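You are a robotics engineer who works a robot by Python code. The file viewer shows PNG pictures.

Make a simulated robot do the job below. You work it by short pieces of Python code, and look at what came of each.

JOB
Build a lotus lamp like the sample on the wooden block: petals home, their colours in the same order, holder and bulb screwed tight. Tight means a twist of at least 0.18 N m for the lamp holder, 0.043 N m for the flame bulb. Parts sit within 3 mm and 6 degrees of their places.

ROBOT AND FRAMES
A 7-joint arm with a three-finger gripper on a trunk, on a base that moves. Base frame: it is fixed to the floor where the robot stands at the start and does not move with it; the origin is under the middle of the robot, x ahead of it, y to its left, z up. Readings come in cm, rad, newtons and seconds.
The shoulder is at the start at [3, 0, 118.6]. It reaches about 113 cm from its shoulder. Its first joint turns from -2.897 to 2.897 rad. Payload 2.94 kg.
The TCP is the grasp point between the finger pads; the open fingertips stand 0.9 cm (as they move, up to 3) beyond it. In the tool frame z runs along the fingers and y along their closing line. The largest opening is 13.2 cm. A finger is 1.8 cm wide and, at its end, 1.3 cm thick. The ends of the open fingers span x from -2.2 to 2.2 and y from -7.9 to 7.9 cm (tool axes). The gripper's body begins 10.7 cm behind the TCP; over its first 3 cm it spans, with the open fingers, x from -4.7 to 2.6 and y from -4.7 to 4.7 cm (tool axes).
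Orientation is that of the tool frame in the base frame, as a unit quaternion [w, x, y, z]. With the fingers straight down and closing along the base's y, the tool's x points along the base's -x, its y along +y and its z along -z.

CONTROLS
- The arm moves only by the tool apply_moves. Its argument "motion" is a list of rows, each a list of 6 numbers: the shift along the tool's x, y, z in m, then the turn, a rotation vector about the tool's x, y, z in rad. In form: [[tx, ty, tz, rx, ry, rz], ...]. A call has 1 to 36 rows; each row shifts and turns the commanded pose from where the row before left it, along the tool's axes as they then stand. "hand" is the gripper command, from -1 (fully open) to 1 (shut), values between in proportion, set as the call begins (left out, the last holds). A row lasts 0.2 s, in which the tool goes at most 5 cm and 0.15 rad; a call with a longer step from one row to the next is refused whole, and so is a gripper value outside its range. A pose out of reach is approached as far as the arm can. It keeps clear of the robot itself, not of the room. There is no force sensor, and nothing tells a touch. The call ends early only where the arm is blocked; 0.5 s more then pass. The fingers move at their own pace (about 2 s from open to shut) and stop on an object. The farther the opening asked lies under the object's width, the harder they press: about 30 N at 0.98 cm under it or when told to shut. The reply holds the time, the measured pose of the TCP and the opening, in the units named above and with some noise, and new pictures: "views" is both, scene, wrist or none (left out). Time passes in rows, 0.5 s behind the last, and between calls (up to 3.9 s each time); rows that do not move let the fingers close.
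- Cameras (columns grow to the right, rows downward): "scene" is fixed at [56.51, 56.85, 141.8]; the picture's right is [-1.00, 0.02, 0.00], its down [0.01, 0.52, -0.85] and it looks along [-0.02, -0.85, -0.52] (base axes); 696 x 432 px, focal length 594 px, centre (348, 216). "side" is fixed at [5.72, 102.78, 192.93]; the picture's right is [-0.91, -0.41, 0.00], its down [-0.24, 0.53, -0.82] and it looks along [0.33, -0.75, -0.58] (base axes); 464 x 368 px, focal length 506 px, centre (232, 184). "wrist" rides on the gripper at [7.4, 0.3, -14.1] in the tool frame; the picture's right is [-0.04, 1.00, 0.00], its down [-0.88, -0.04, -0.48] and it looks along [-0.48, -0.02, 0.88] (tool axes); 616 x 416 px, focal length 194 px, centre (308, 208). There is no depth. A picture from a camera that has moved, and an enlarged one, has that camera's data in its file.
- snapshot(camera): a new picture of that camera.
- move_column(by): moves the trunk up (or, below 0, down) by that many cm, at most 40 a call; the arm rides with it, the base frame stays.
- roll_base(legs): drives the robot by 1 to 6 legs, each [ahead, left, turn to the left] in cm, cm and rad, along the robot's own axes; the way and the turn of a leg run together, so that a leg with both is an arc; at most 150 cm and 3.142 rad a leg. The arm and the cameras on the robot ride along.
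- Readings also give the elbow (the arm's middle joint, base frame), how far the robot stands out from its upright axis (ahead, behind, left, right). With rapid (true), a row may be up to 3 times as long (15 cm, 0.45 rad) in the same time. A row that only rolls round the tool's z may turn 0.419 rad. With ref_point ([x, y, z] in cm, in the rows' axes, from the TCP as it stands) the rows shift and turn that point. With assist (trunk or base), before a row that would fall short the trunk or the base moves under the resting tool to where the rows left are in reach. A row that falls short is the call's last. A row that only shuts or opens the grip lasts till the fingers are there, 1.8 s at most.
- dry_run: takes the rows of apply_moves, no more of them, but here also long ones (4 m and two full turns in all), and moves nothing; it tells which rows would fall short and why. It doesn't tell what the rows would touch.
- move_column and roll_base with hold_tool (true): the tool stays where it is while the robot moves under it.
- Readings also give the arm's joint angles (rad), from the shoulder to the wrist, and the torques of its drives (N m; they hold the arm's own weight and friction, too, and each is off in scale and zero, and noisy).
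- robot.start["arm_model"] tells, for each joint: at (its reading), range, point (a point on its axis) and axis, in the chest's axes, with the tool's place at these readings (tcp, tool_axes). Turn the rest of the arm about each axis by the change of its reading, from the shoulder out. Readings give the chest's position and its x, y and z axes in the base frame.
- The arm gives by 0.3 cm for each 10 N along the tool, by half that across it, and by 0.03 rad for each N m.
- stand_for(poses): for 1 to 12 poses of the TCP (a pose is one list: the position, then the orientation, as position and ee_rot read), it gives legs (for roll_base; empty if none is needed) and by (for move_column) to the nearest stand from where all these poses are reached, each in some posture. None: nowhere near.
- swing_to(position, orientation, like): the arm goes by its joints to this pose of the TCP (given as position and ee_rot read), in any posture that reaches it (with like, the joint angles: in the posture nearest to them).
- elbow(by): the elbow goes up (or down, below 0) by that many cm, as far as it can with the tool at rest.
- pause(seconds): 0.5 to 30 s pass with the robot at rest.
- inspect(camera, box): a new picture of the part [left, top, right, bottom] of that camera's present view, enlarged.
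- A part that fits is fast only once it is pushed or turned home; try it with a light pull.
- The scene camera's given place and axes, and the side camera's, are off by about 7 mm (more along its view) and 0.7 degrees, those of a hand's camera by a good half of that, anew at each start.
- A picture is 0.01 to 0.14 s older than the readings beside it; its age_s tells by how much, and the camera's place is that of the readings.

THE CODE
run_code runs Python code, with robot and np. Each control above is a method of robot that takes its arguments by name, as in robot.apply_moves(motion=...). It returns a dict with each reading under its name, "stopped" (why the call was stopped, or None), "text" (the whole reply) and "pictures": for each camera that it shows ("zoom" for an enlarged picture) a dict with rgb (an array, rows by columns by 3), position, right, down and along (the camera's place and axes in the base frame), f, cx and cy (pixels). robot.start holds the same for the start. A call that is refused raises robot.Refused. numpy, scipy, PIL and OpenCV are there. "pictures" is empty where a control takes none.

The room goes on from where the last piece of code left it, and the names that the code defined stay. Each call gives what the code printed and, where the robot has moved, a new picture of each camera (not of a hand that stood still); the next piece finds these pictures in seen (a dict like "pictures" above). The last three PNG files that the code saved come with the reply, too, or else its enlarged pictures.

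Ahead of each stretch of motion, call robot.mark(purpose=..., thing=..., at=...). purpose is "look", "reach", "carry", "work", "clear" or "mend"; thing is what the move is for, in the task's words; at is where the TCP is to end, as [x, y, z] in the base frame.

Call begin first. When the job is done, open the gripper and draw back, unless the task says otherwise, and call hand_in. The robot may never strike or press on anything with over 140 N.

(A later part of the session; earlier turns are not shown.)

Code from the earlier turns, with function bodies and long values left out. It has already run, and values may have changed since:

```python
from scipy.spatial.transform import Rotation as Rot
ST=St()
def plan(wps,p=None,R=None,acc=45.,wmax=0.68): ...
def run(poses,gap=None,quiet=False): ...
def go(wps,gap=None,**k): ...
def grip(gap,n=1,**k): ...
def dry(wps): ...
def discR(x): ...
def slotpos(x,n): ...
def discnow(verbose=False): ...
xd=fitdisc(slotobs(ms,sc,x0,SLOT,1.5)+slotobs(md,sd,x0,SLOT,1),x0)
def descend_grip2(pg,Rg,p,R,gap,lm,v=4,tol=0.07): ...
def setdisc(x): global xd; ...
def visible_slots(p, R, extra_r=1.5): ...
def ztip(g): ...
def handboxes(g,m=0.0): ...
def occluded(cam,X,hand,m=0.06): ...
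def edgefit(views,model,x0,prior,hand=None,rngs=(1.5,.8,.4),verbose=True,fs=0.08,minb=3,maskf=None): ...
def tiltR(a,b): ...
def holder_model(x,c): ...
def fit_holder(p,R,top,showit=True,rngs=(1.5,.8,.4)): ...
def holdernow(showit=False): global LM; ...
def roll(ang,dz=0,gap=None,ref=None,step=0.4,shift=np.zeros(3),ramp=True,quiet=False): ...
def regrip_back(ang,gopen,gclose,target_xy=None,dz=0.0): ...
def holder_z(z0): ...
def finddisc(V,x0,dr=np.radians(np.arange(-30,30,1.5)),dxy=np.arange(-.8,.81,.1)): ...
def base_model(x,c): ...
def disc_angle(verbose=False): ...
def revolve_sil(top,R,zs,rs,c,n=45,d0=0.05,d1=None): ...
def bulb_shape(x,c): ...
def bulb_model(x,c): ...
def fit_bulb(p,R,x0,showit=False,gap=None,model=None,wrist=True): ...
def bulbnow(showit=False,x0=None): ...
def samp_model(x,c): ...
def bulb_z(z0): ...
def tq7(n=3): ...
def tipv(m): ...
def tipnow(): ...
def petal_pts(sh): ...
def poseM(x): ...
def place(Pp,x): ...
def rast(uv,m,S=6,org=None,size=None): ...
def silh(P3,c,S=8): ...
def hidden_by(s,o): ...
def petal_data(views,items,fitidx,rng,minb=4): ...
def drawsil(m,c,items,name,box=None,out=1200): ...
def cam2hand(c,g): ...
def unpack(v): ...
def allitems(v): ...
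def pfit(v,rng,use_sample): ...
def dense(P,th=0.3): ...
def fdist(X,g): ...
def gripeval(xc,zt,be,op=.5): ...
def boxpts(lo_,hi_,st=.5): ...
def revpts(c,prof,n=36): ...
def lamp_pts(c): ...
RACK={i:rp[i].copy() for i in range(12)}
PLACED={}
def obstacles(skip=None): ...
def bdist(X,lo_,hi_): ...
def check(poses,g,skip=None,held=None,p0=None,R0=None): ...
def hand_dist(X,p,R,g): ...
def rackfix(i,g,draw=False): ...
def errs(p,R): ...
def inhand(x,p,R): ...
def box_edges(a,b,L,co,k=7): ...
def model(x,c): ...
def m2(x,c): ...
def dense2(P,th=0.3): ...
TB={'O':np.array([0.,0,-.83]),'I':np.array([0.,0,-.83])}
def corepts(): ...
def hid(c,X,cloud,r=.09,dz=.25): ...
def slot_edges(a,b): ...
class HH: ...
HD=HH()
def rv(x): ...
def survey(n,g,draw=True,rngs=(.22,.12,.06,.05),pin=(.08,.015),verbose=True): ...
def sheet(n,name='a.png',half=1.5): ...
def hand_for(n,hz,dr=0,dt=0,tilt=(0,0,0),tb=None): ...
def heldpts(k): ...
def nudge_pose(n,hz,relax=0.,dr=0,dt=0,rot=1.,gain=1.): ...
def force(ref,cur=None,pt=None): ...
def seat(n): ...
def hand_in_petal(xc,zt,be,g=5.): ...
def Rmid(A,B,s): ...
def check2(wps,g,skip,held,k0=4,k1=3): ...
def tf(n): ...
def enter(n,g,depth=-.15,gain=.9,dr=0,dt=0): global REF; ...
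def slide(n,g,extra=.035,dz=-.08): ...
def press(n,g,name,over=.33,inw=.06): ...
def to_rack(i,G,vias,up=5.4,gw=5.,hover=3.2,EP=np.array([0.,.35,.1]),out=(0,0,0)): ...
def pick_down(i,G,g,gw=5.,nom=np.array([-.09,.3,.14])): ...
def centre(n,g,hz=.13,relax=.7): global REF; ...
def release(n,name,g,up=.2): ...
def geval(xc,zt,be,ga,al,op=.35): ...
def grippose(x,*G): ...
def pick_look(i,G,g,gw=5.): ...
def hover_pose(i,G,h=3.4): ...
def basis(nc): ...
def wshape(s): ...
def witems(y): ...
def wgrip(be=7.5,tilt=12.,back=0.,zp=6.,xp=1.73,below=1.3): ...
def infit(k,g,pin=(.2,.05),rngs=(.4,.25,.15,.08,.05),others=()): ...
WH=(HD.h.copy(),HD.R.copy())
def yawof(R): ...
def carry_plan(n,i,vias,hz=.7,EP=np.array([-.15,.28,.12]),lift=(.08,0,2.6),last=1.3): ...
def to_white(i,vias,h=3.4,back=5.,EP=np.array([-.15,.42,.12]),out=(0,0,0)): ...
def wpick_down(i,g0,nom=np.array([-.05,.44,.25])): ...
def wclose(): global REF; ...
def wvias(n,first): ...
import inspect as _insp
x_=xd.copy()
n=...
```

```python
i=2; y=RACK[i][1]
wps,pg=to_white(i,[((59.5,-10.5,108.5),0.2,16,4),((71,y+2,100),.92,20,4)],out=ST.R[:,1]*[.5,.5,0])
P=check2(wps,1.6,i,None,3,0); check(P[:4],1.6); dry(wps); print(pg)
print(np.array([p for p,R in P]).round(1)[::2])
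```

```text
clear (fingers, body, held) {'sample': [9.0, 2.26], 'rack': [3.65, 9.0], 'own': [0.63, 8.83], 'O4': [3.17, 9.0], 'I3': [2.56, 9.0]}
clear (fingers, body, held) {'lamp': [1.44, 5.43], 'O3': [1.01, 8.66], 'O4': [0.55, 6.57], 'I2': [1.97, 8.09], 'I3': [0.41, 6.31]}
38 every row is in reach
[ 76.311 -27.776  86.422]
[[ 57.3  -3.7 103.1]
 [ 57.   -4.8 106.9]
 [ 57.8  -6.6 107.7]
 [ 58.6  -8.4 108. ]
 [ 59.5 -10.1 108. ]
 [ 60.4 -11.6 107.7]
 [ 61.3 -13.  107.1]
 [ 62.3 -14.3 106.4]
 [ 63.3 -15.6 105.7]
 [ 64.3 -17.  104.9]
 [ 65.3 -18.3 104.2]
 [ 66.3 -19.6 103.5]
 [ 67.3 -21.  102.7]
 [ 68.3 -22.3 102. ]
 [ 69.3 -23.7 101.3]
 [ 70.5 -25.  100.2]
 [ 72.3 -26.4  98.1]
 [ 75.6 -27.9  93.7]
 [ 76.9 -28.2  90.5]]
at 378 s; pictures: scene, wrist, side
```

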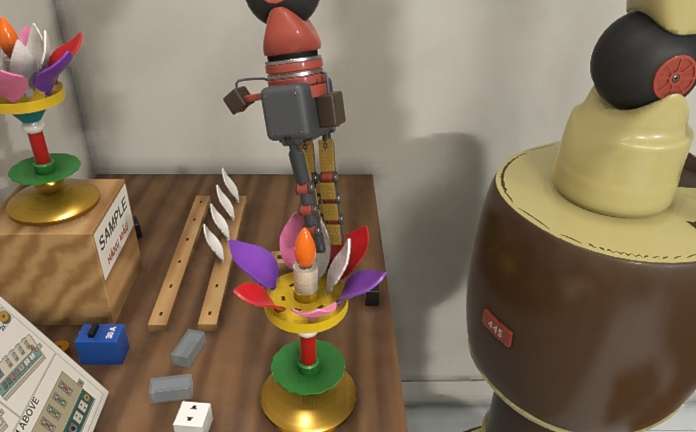

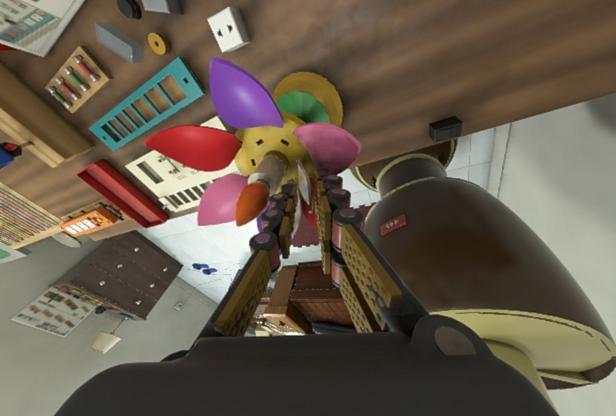

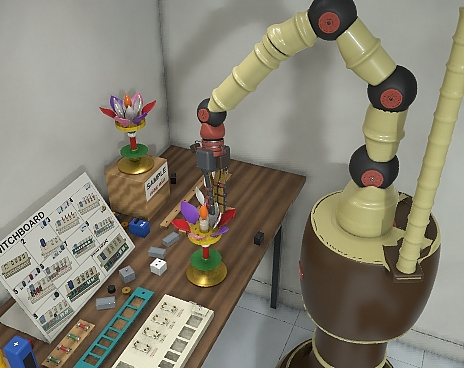

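```python
P=plan(wps,wmax=.745); print(len(P))
if len(P)>36:
    wps,pg=to_white(i,[((59.5,-10.5,108.5),0.22,18,4),((71,y+2,100),.92,22,4)],out=ST.R[:,1]*[.5,.5,0]); P=plan(wps,wmax=.745); print(len(P))
check(P[4:],1.6,i,None,*P[3]); check(P[:4],1.6)
assert len(P)<=36
robot.mark(purpose='reach',thing='white petal',at=[float(v) for v in pg])
run(P); x=wpick_down(i,1.6)
```

```text
35
clear (fingers, body, held) {'sample': [9.0, 2.26], 'rack': [3.65, 9.0], 'own': [0.63, 8.83], 'O4': [3.19, 9.0], 'I3': [2.73, 9.0]}
clear (fingers, body, held) {'lamp': [1.45, 5.45], 'O3': [1.02, 8.68], 'O4': [0.56, 6.59], 'I2': [1.98, 8.11], 'I3': [0.41, 6.32]}
t 386.5 rows 35 hand [ 76.857 -27.777  89.84 ] err [-0.283  0.42   0.206] rot err mrad [ 2.4 -4.  -2.4] gap 1.61 q [0.55, 0.597, 0.546, 1.23, -0.278, 0.969, 1.639] tq [-0.06, -34.5, -17.94, -10.72, -0.49, 0.56, 0.02] 
petal 2 shift [-0.033  0.156 -0.107  0.008 -0.004 -0.008] 118 0.52
e [-0.25  0.26  0.31] correction [-0.75 -0.   -3.47]
t 387.9 rows 4 hand [ 76.147 -27.789  86.598] err [-0.245  0.411  0.434] rot err mrad [-5.1 -0.3  3.4] gap 1.61 q [0.55, 0.63, 0.565, 1.237, -0.288, 0.915, 1.658] tq [0.7, -32.55, -19.93, -10.04, -0.39, 0.6, -0.07] 
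petal 2 shift [-0.    -0.01  -0.034 -0.003  0.    -0.006] 123 0.49
hand off the planned grip [-0.181 -0.016  0.199] [ 0.25 -0.13  0.16]
at 388 s; pictures: scene, wrist, side, b.png
```

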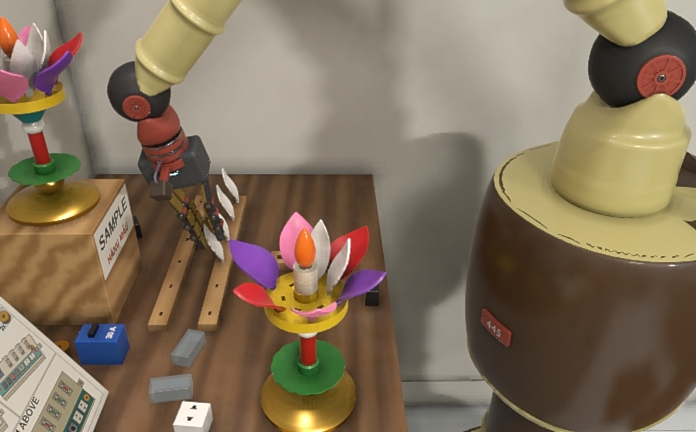

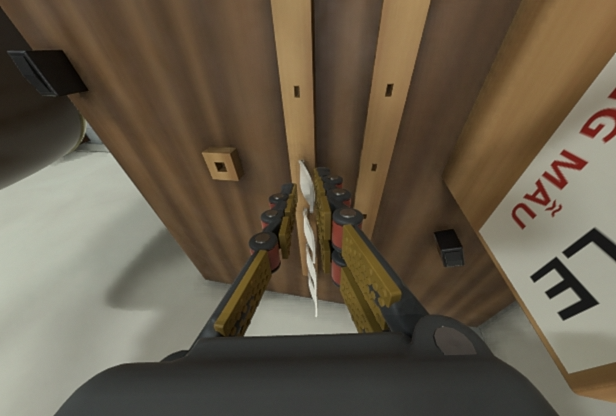

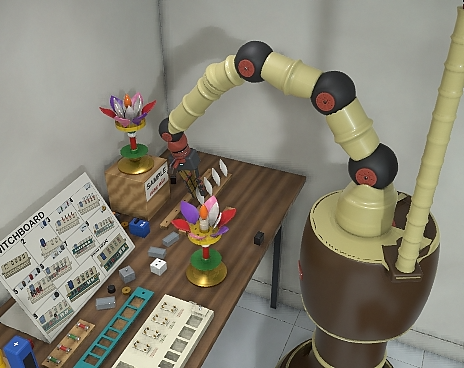

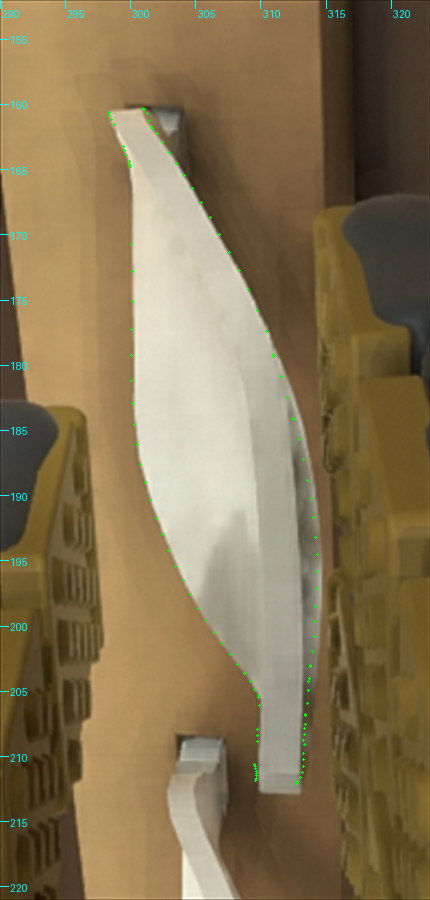

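```python
h_look,R_look=HD.h.copy(),HD.R.copy(); print('look',h_look.round(3),'WH',WH[0].round(3),np.degrees(Rot.from_matrix(WH[1].T@R_look).as_rotvec()).round(2))
grip(0,1)
HD.h,HD.R=WH[0].copy(),WH[1].copy()
n='I4'
wps=carry_plan(n,i,wvias(n,[((74,y+1,99),0,.15,16,4),((67,-12,111.5),0,.65,20,4)]),EP=np.array([-.2,.38,.08]),lift=(0,0,2.4))
P=check2(wps,.48,i,heldpts('I'),3,1); dry(wps)
print(np.array([p for p,R in P]).round(1)[::2])
```

```text
look [ 1.317 -0.407  7.301] WH [ 1.322 -0.571  7.116] [-0.76  2.94 -1.57]
t 389.1 rows 1 hand [ 76.155 -27.648  86.422] err [-0.236  0.552  0.258] rot err mrad [-6.5 -3.7 -5.8] gap 0.45 q [0.552, 0.63, 0.565, 1.236, -0.286, 0.915, 1.663] tq [1.03, -33.18, -19.1, -8.07, -0.38, 1.01, -0.05] 
end [ 61.98  -2.49 104.24] yaw -1.58 -2.48
clear (fingers, body, held) {'lamp': [1.9, 7.03, 1.4], 'sample': [9.0, 3.32, 15.77], 'O3': [5.62, 9.0, 3.78], 'O4': [3.16, 9.0, 1.1], 'O5': [2.61, 8.49, 1.21], 'O0': [5.43, 9.0, 3.94], 'I3': [2.4, 9.0, 1.02]}
19 every row is in reach
[[ 76.4 -28.2  86.9]
 [ 76.1 -28.1  89.6]
 [ 74.8 -27.4  95.5]
 [ 72.8 -24.4 101.2]
 [ 70.1 -18.7 105.9]
 [ 67.4 -12.9 110.5]
 [ 64.7  -7.3 112. ]
 [ 62.5  -3.1 110.6]
 [ 62.1  -2.6 106.5]
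 [ 62.   -2.5 104.2]]
at 389 s; pictures: scene, wrist, side
```

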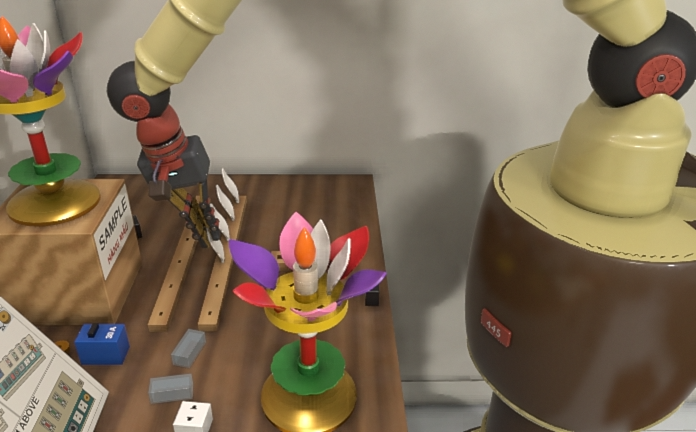

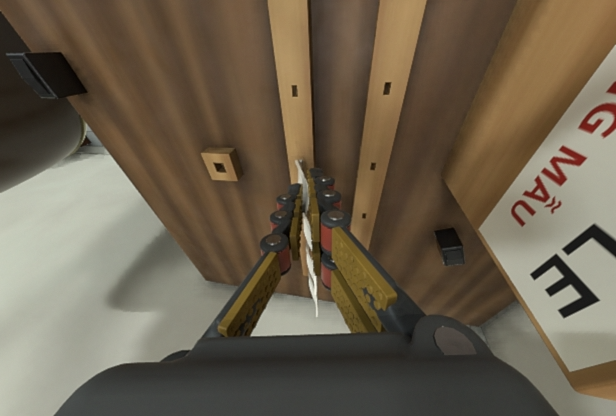

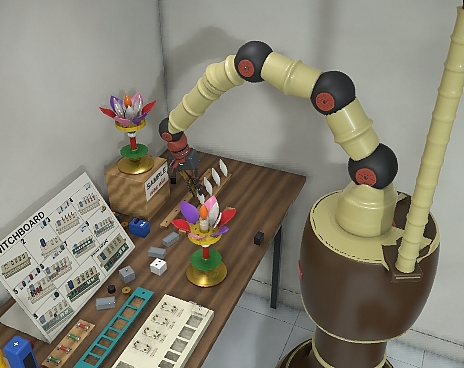

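```python
robot.mark(purpose='carry',thing='white petal',at=[float(v) for v in hand_for(n,-1)[0]])
run(P); del RACK[i]; HD.tbp=np.array([.015,.008,.015]); r=survey(n,.48,tr=.09,pin=(.1,.012))
```

```text
t 393.9 rows 19 hand [ 61.652  -2.113 104.472] err [-0.326  0.374  0.227] rot err mrad [ 2.1 -2.2 -3.3] gap 0.45 q [0.209, 0.152, 0.56, 1.592, 0.089, 1.11, 2.649] tq [0.79, -23.76, -17.89, -10.28, 0.19, 0.56, -0.03] 
I4 tab-slot [-0.014  0.028  0.842] tilt deg [0.19 0.07 1.66] +- [0.005 0.005 0.007] [0.19 0.23 0.38]
    sw73:0.02 tw32:0.06 bw52:0.13 sS58:0.02 tS22:0.03 bS31:0.07 ss45:0.04 bs34:0.05 | dhand [ 0.03 -0.06 -0.02] inhand [ 0.1  -0.   -0.04] [-0.3 -0.5 -1.8] tb [ 0.073  0.001 -0.782] disc [ 0.008 -0.012 -0.007] [-1.8  0.8  0. ] slot [0.225 0.425] true-cmd [-0.298  0.318  0.208]
at 394 s; pictures: scene, wrist, side, a.png
```

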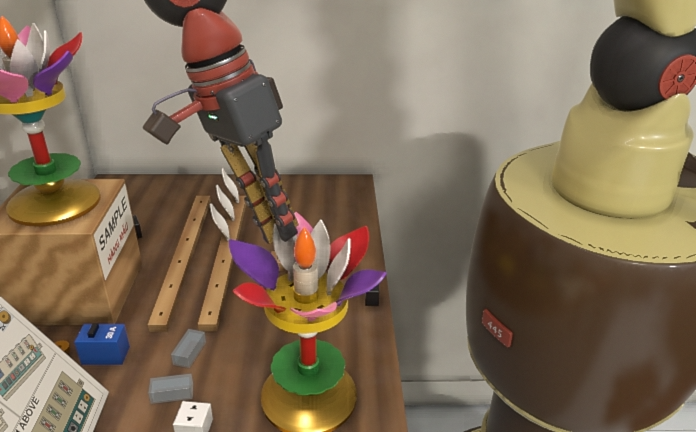

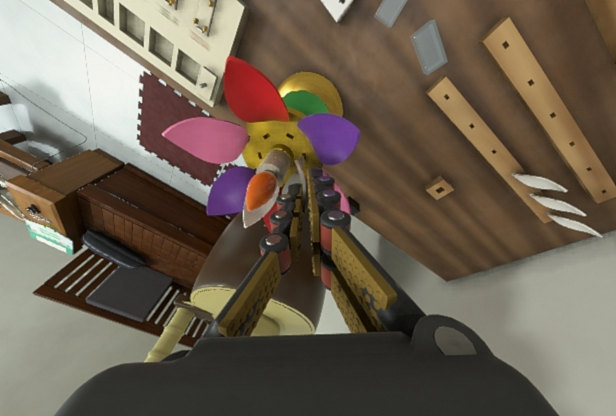

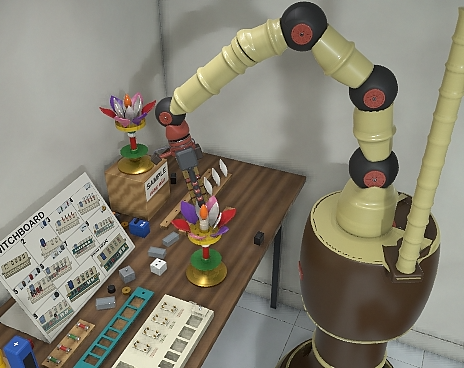

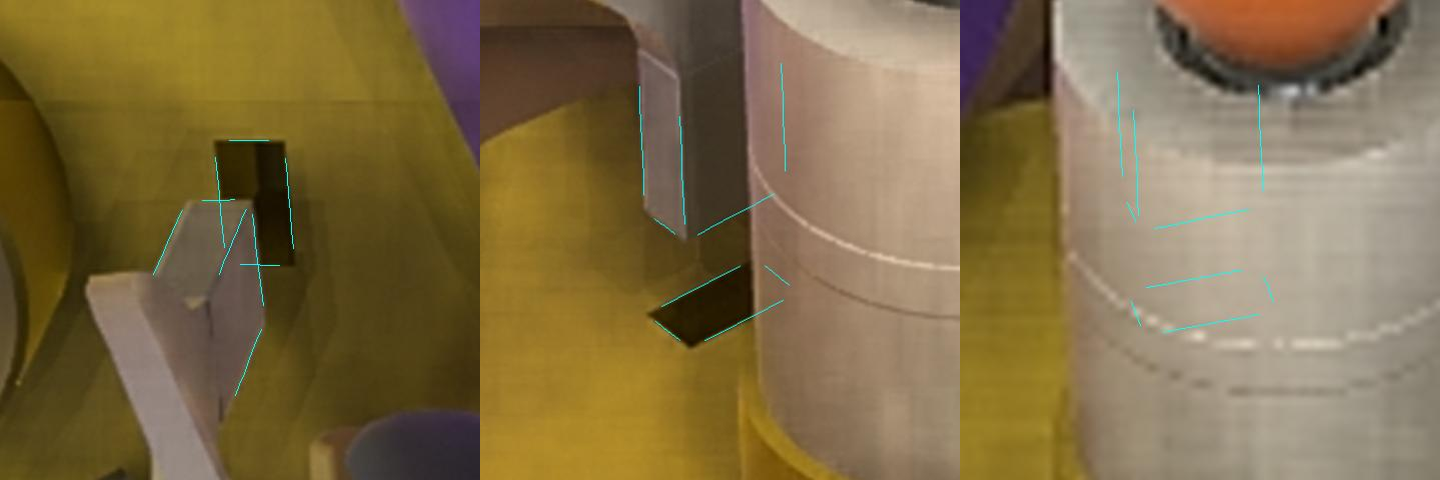

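```python
NOM=np.array([-.25,.34,.12]); r=centre(n,.48,hz=.14,relax=.5)
```

```text
cmd [-0.064 -0.051 -0.655]
t 394.8 rows 2 hand [ 61.717  -2.104 103.853] err [-0.197  0.434  0.264] rot err mrad [ 2.  -5.2 -0.6] gap 0.45 q [0.211, 0.157, 0.567, 1.595, 0.096, 1.098, 2.669] tq [-0.16, -24.09, -17.99, -9.85, 0.05, 0.7, 0.0] 
I4 tab-slot [-0.065 -0.019  0.199] tilt deg [-0.03  0.03  0.17] +- [0.005 0.005 0.008] [0.17 0.18 0.28]
    sw70:0.02 tw31:0.04 bw55:0.14 sS53:0.02 tS21:0.04 bS31:0.04 ss45:0.04 bs34:0.04 | dhand [-0.13 -0.06 -0.03] inhand [-0.   -0.    0.01] [ 0.1 -0.1  0. ] tb [ 0.076 -0.    -0.783] disc [ 0.009 -0.014 -0.008] [-2.3  0.4  0.5] slot [0.225 0.425] true-cmd [-0.326  0.372  0.236]
at 395 s; pictures: scene, wrist, side, a.png
```

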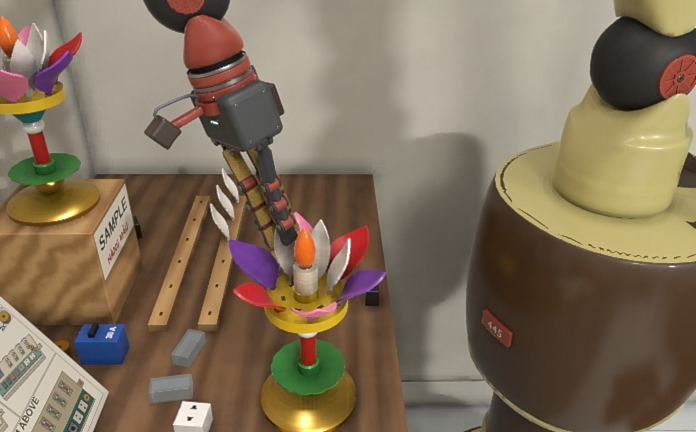

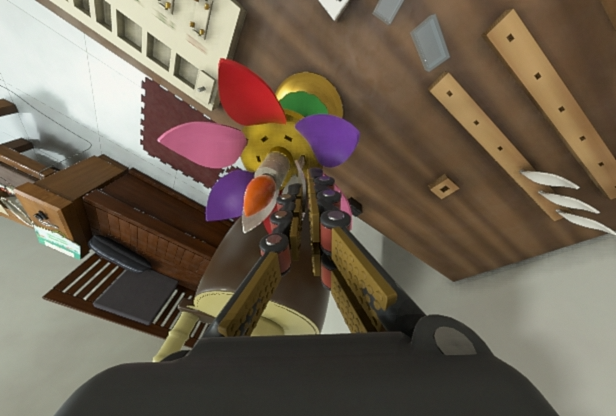

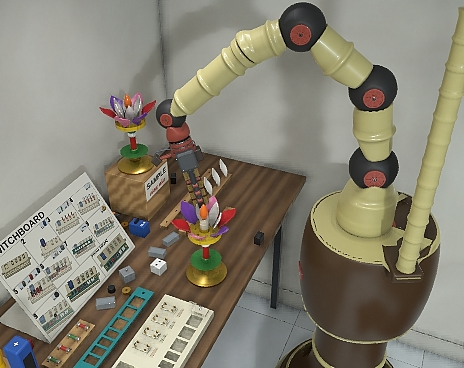

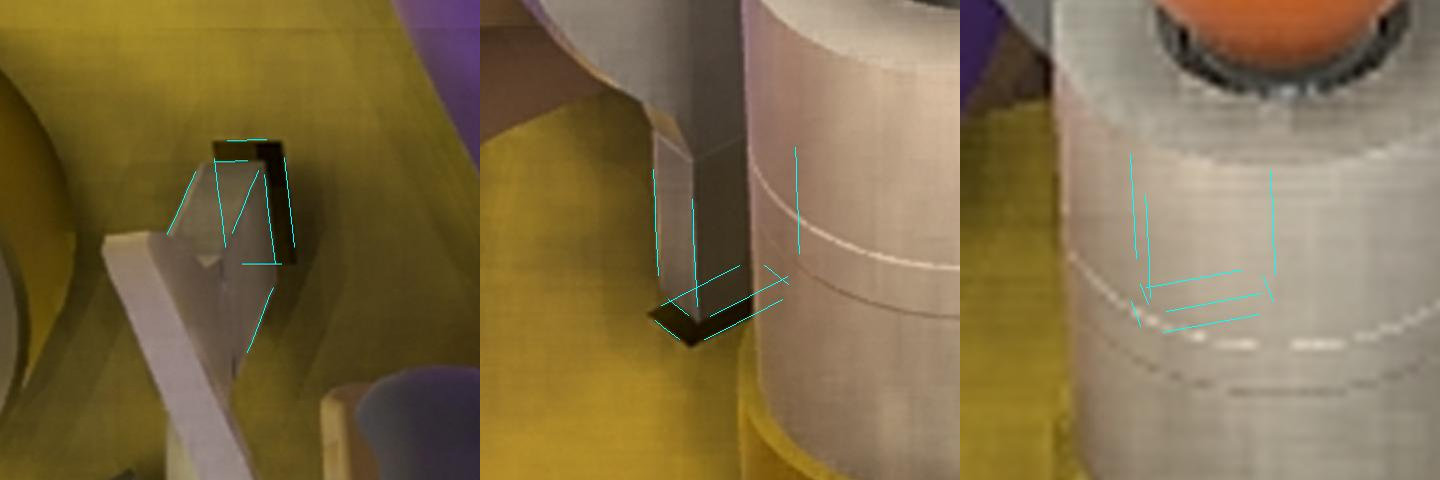

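```python
r,F=enter(n,.48,depth=-.16,gain=.9)
```

```text
cmd [ 0.05  -0.035 -0.359]
t 395.9 rows 3 hand [ 61.64   -2.201 103.391] err [-0.325  0.372  0.161] rot err mrad [ 3.6 -0.7  1. ] gap 0.45 q [0.215, 0.162, 0.569, 1.593, 0.096, 1.091, 2.663] tq [1.41, -23.94, -18.36, -10.1, -0.13, 0.55, -0.02] 
I4 tab-slot [ 0.02  -0.009 -0.22 ] tilt deg [-0.09  0.25  0.04] +- [0.006 0.006 0.019] [0.19 0.18 0.34]
    sw65:0.02 tw16:0.06 bw56:0.14 sS53:0.01 tS12:0.05 bS31:0.07 ss45:0.04 bs34:0.04 | dhand [ 0.05 -0.05 -0.  ] inhand [-0.01 -0.01  0.  ] [0.1 0.1 0.1] tb [ 0.074  0.002 -0.782] disc [ 0.009 -0.015 -0.012] [-0.9  0.6  0.5] slot [0.226 0.426] true-cmd [-0.279  0.321  0.16 ]
force r,t,z [ 1.2 -0.1  0. ]
at 396 s; pictures: scene, wrist, side, a.png
```

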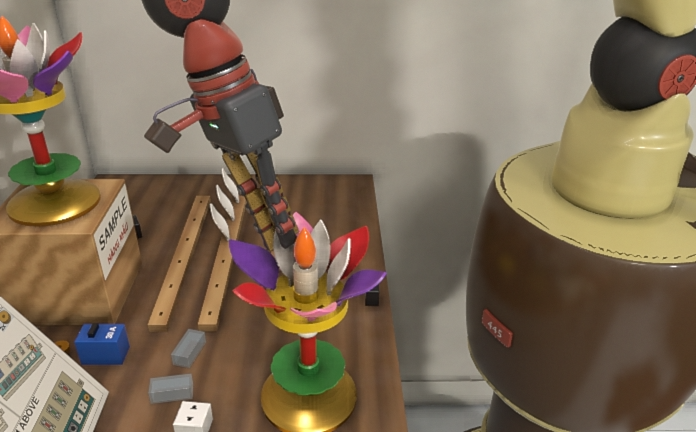

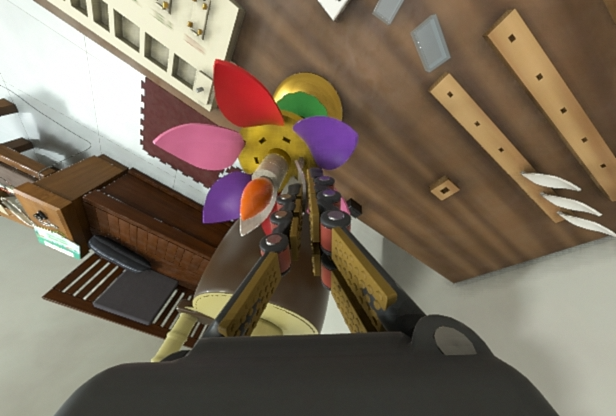

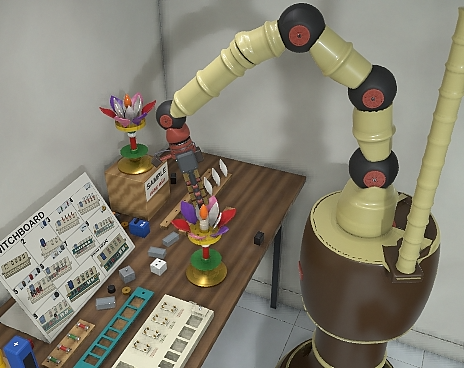

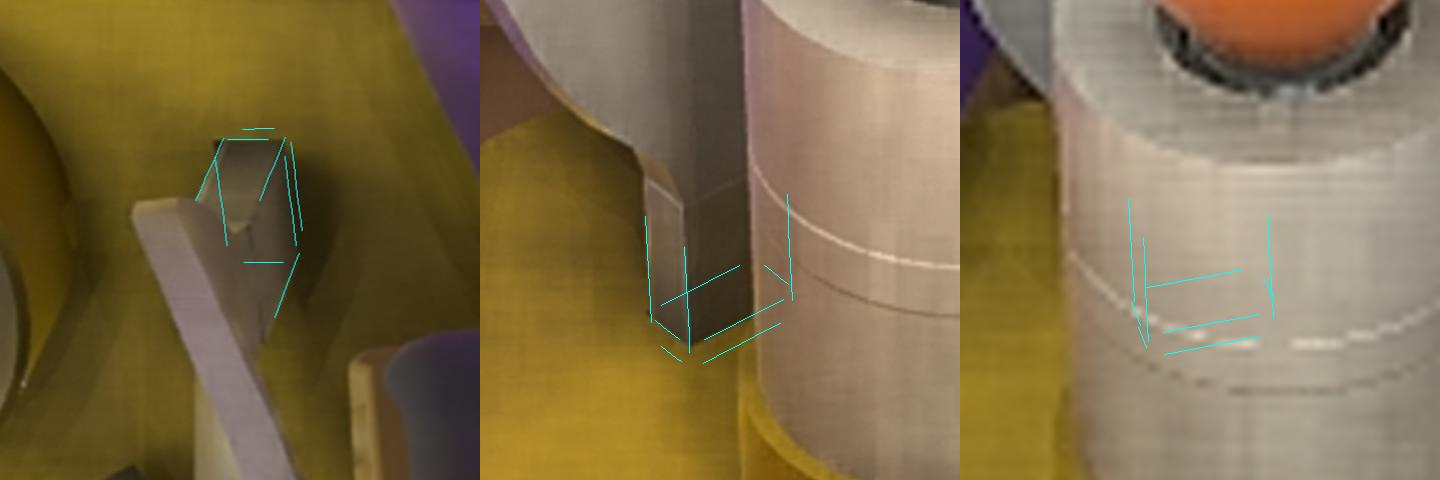

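```python
r,F=press(n,.48,'white',over=.15,inw=0.0)
```

```text
force r,t,z [ 1.2 -0.1  0. ]
t 396.8 rows 4 hand [ 61.734  -2.176 102.638] err [-0.216  0.366  0.338] rot err mrad [4.7 1.4 0.7] gap 0.45 q [0.215, 0.176, 0.576, 1.588, 0.098, 1.08, 2.662] tq [0.04, -21.63, -16.65, -9.45, 0.1, -0.47, 0.0] 
I4 tab-slot [ 0.013  0.003 -0.987] tilt deg [-0.35  0.39 -0.78] +- [0.024 0.028 0.026] [0.32 0.29 0.56]
    sw69:0.02 bw56:0.12 sS53:0.02 bS31:0.05 ss45:0.04 bs40:0.04 | dhand [-0.01 -0.07 -0.02] inhand [-0.   -0.02 -0.01] [ 0.2 -0.   0.8] tb [ 0.073 -0.    -0.782] disc [ 0.01  -0.007 -0.005] [-0.8  1.   0.4] slot [0.226 0.425] true-cmd [-0.227  0.296  0.315]
force r,t,z [ 0.5  2.  -5.9]
at 397 s; pictures: scene, wrist, side, a.png
```

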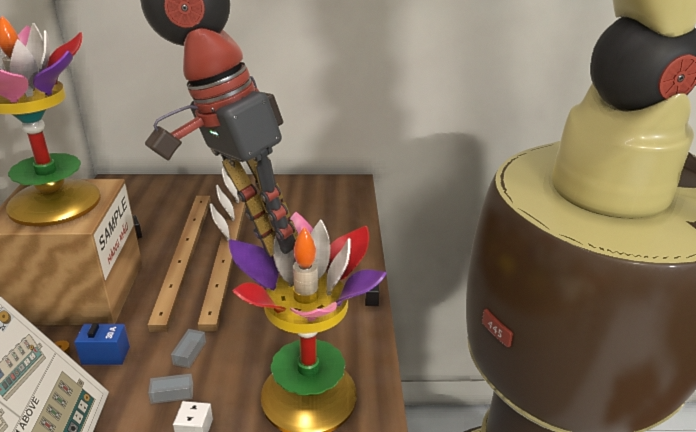

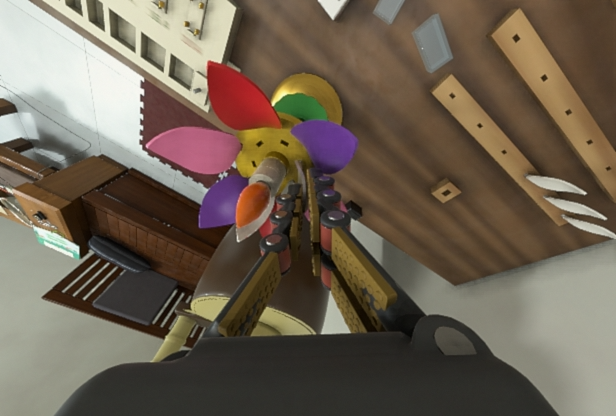

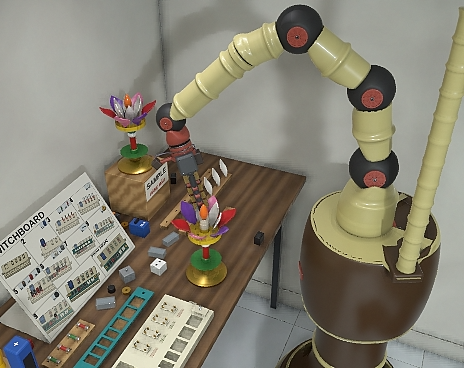

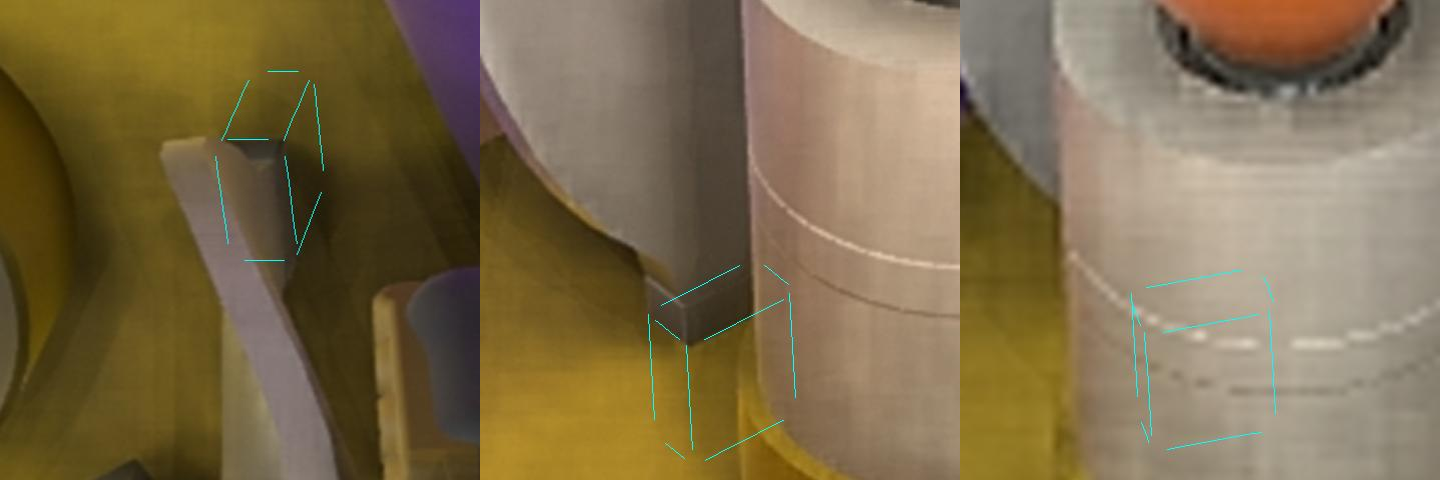

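```python
r=release(n,'white',1.6); print(xd.round(3))
```

```text
t 397.8 rows 2 hand [ 61.794  -2.146 102.535] err [-0.118  0.415  0.035] rot err mrad [ 1.8 -3.1  2.3] gap 1.6 q [0.211, 0.173, 0.576, 1.59, 0.096, 1.075, 2.665] tq [-0.31, -24.29, -17.91, -9.44, 0.07, 0.65, 0.01] 
I4 tab-slot [-0.036  0.    -0.974] tilt deg [0.37 4.16 0.04] +- [0.019 0.031 0.024] [0.33 0.16 0.24]
    sw64:0.02 bw114:0.08 sS53:0.01 bS32:0.04 ss45:0.04 bs35:0.04 | dhand [-0.01 -0.01 -0.01] inhand [ 0.01 -0.   -0.02] [ 0.3  0.3 -0.2] tb [ 0.073  0.    -0.782] disc [ 0.01  -0.01  -0.008] [-0.9  0.6  0.8] slot [0.226 0.425] true-cmd [-0.129  0.401  0.026]
[58.72   1.276 95.842 -0.001  0.001  0.691]
at 398 s; pictures: scene, wrist, side, a.png
```

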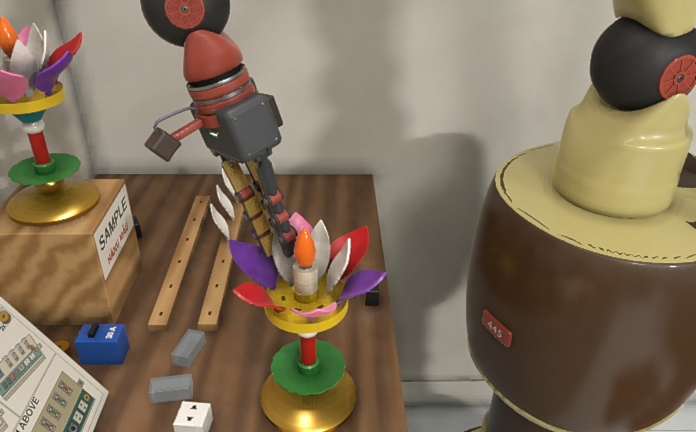

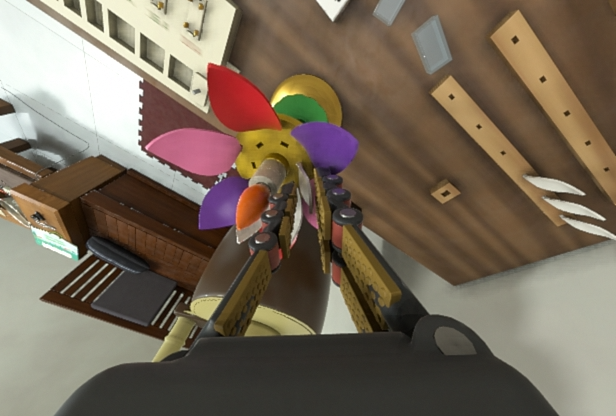

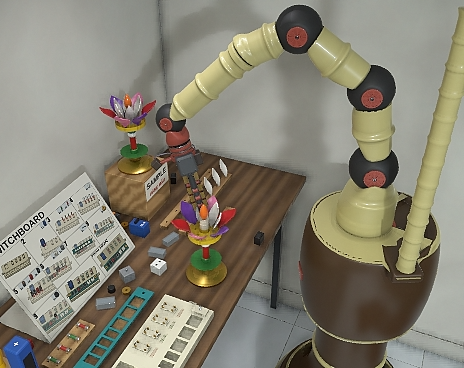

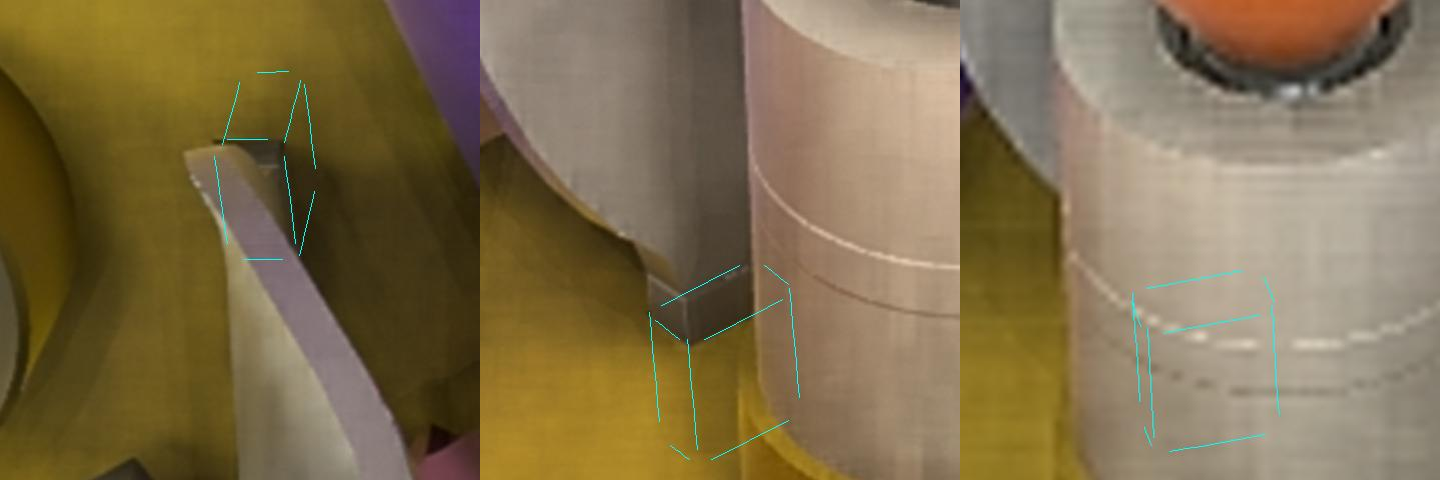

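```python
x_=xd.copy(); x_[:5]=[58.715,1.28,95.846,0,0]; setdisc(x_); TB['I']=np.array([0.07,0,-0.78])
i=3; y=RACK[i][1]
wps,pg=to_white(i,[((65,-9,108),0.25,18,4),((71.5,y+3,98),.92,23,4)],out=ST.R[:,1]*[.5,.5,0])
P=check2(wps,1.6,i,None,3,0); check(P[:4],1.6); dry(wps); print(pg)
print(np.array([p for p,R in P]).round(1))
```

```text
clear (fingers, body, held) {'sample': [9.0, 3.39], 'rack': [3.65, 9.0], 'own': [0.63, 8.83], 'I4': [3.32, 9.0]}
clear (fingers, body, held) {'lamp': [1.46, 5.54], 'O4': [1.11, 8.58], 'O5': [0.59, 6.93], 'I3': [1.76, 8.05], 'I4': [0.4, 6.42]}
16 every row is in reach
[ 76.268 -34.58   86.422]
[[ 62.   -2.7 103.3]
 [ 62.3  -3.1 105.2]
 [ 62.7  -3.6 107. ]
 [ 63.7  -6.  107.7]
 [ 65.   -9.3 107.5]
 [ 66.2 -13.2 106.2]
 [ 67.3 -17.1 104.4]
 [ 68.5 -21.1 102.7]
 [ 69.6 -25.1 100.9]
 [ 70.8 -29.1  99.2]
 [ 72.1 -31.7  97.4]
 [ 73.7 -33.3  95.5]
 [ 75.5 -34.4  93.5]
 [ 76.4 -34.9  91.9]
 [ 76.9 -35.   90.5]
 [ 77.1 -35.   89.6]]
at 398 s; pictures: scene, wrist, side
```

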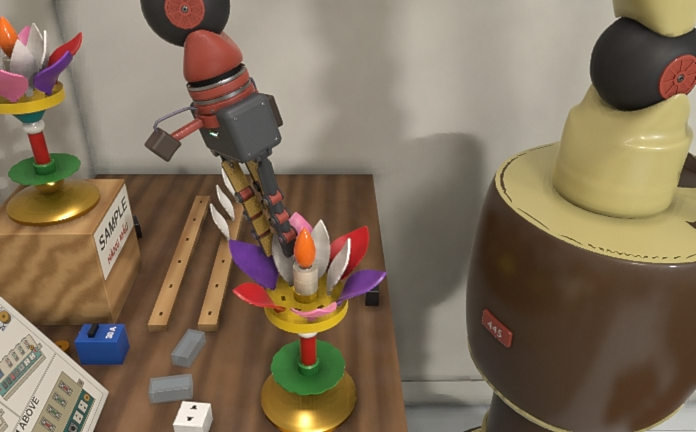

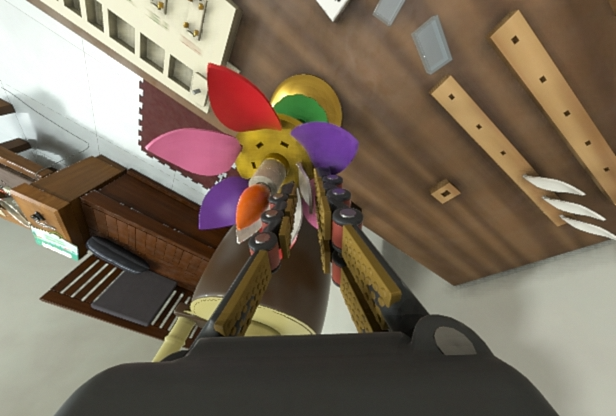

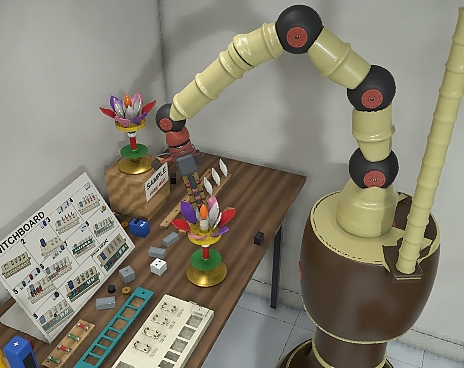

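```python
P=plan(wps)
robot.mark(purpose='reach',thing='white petal',at=[float(v) for v in pg])
run(P); x=wpick_down(i,1.6,nom=np.array([-.17,.43,.34]))
```

```text
t 402.1 rows 16 hand [ 76.941 -34.718  89.785] err [-0.157  0.282  0.151] rot err mrad [-3.4  0.4 -2.8] gap 1.6 q [0.648, 0.63, 0.52, 1.203, -0.304, 0.97, 1.557] tq [-0.27, -34.09, -20.27, -9.76, -0.43, 0.47, 0.01] 
petal 3 shift [-0.153  0.027 -0.319 -0.005 -0.006 -0.002] 114 0.43
e [-0.    0.26  0.47] correction [-0.75  0.11 -3.58]
t 403.4 rows 4 hand [ 76.116 -34.574  86.475] err [-0.227  0.316  0.42 ] rot err mrad [-0.2 -1.8 -2.9] gap 1.6 q [0.651, 0.649, 0.552, 1.213, -0.318, 0.906, 1.58] tq [0.2, -34.38, -20.06, -9.19, -0.48, 0.42, -0.07] 
petal 3 shift [-0.012  0.15  -0.118 -0.003 -0.002 -0.002] 119 0.42
hand off the planned grip [-0.135 -0.166  0.158] [ 0.02 -0.37 -0.05]
at 403 s; pictures: scene, wrist, side, b.png
```

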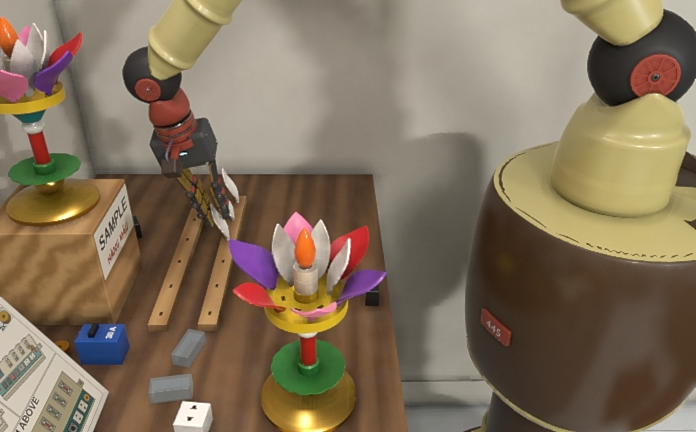

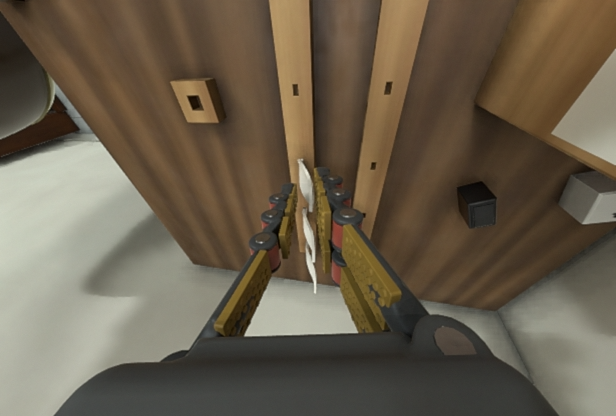

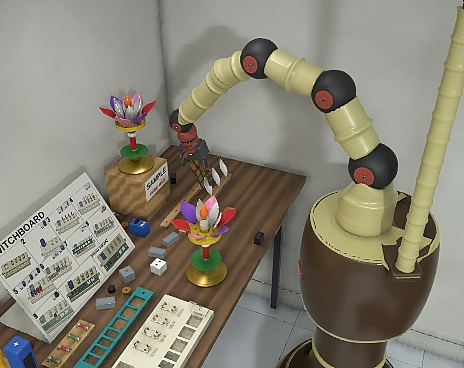

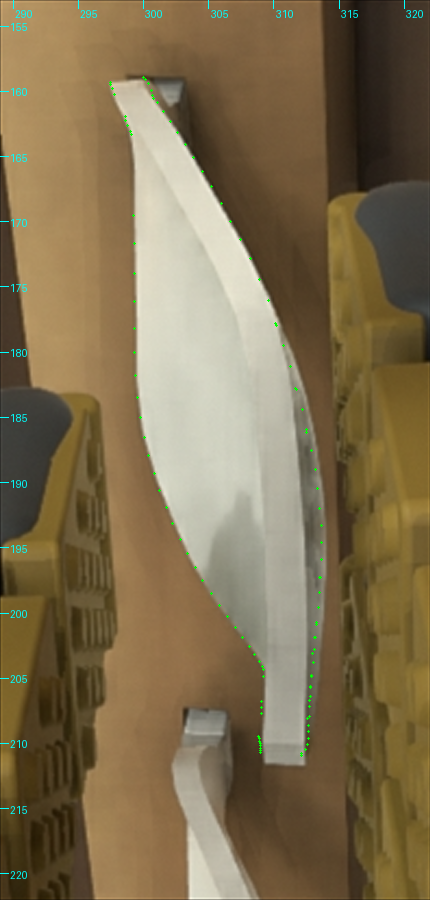

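```python
h_look,R_look=HD.h.copy(),HD.R.copy(); print('look',h_look.round(3),'WH',WH[0].round(3),np.degrees(Rot.from_matrix(WH[1].T@R_look).as_rotvec()).round(2))
grip(0,1)
HD.h,HD.R=WH[0]+[(h_look[0]-WH[0][0])*.7,0,0],WH[1]@rv(np.radians([0,0,0]))
n='I5'
wps=carry_plan(n,i,wvias(n,[((74,y+1,98),0,.15,16,4),((69.5,-10,111.5),0,.65,22,4)]),EP=np.array([-.27,.35,.16]),lift=(0,0,2.4))
P=check2(wps,.48,i,heldpts('I'),3,1); dry(wps)
print(np.array([p for p,R in P]).round(1))
```

```text
look [ 1.477 -0.489  7.231] WH [ 1.322 -0.571  7.116] [-0.53  3.19 -1.35]
t 404.3 rows 1 hand [ 76.085 -34.655  86.508] err [-0.258  0.235  0.453] rot err mrad [-1.  -0.5 -2.6] gap 0.44 q [0.651, 0.651, 0.552, 1.211, -0.318, 0.906, 1.578] tq [0.25, -34.19, -19.55, -9.37, -0.48, 0.7, 0.01] 
end [ 63.47   1.79 104.18] yaw -1.58 -1.43
clear (fingers, body, held) {'lamp': [1.65, 6.83, 1.21], 'O4': [5.27, 9.0, 3.44], 'O5': [3.11, 9.0, 1.15], 'O0': [2.68, 8.45, 1.5], 'I3': [5.48, 9.0, 3.75], 'I4': [2.03, 9.0, 0.72]}
21 every row is in reach
[[ 76.3 -34.9  86.8]
 [ 76.3 -34.9  88. ]
 [ 76.1 -34.8  89.5]
 [ 75.4 -34.4  92.3]
 [ 74.7 -34.   95.3]
 [ 73.9 -32.6  98.1]
 [ 73.2 -29.4 100.5]
 [ 72.5 -25.7 102.6]
 [ 71.8 -22.  104.7]
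 [ 71.1 -18.3 106.8]
 [ 70.4 -14.6 108.9]
 [ 69.6 -10.9 110.7]
 [ 68.6  -7.9 111.6]
 [ 67.5  -5.  111.9]
 [ 66.4  -2.1 112.1]
 [ 65.2   0.8 112.2]
 [ 64.3   1.9 110.5]
 [ 63.8   1.9 108.3]
 [ 63.6   1.8 106.4]
 [ 63.5   1.8 105. ]
 [ 63.5   1.8 104.2]]
at 404 s; pictures: scene, wrist, side
```

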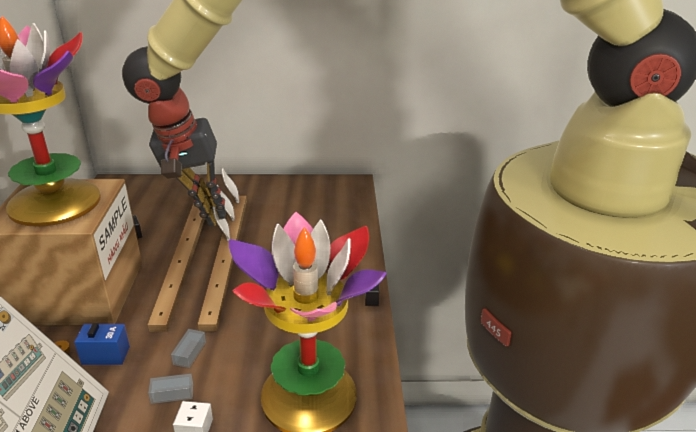

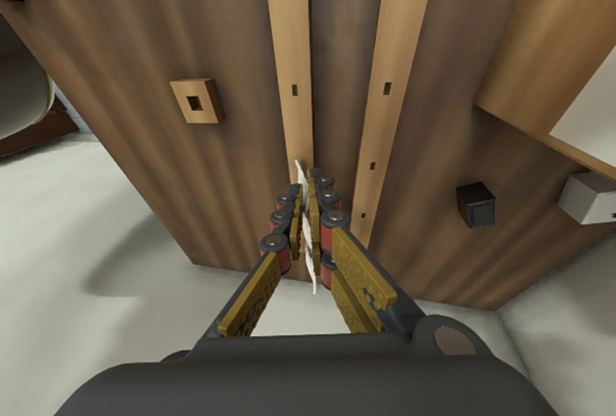

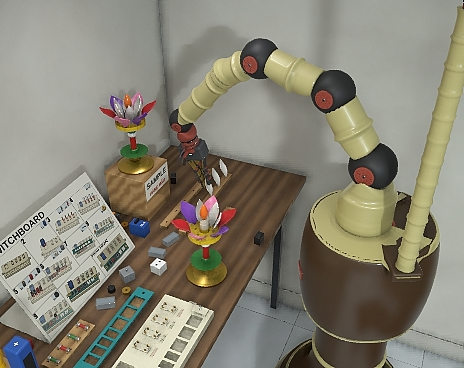

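```python
robot.mark(purpose='carry',thing='white petal',at=[float(v) for v in hand_for(n,-1)[0]])
run(P); del RACK[i]; HD.tbp=np.array([.015,.008,.015]); r=survey(n,.48,tr=.09,pin=(.12,.012))
```

```text
t 409.6 rows 21 hand [ 63.329   2.076 104.382] err [-0.142  0.287  0.199] rot err mrad [-2.7  1.8  0.7] gap 0.44 q [0.012, 0.197, 0.55, 1.539, -0.175, 1.105, 1.946] tq [0.08, -24.6, -18.6, -10.45, -0.44, 0.65, 0.04] 
I5 tab-slot [ 0.007 -0.206  0.671] tilt deg [-0.47 -0.    1.37] +- [0.003 0.01  0.012] [0.29 0.15 0.21]
    sw54:0.01 tw32:0.04 bw56:0.15 sS47:0.02 tS33:0.03 bS83:0.11 ss43:0.04 ts33:0.03 bs45:0.03 | dhand [-0.03 -0.16 -0.05] inhand [ 0.05 -0.04  0.01] [-0.4 -0.7 -1.2] tb [ 0.07   0.001 -0.799] disc [ 0.005 -0.007 -0.003] [-2.4 -0.1  0.3] slot [0.226 0.425] true-cmd [-0.172  0.13   0.153]
at 410 s; pictures: scene, wrist, side, a.png
```

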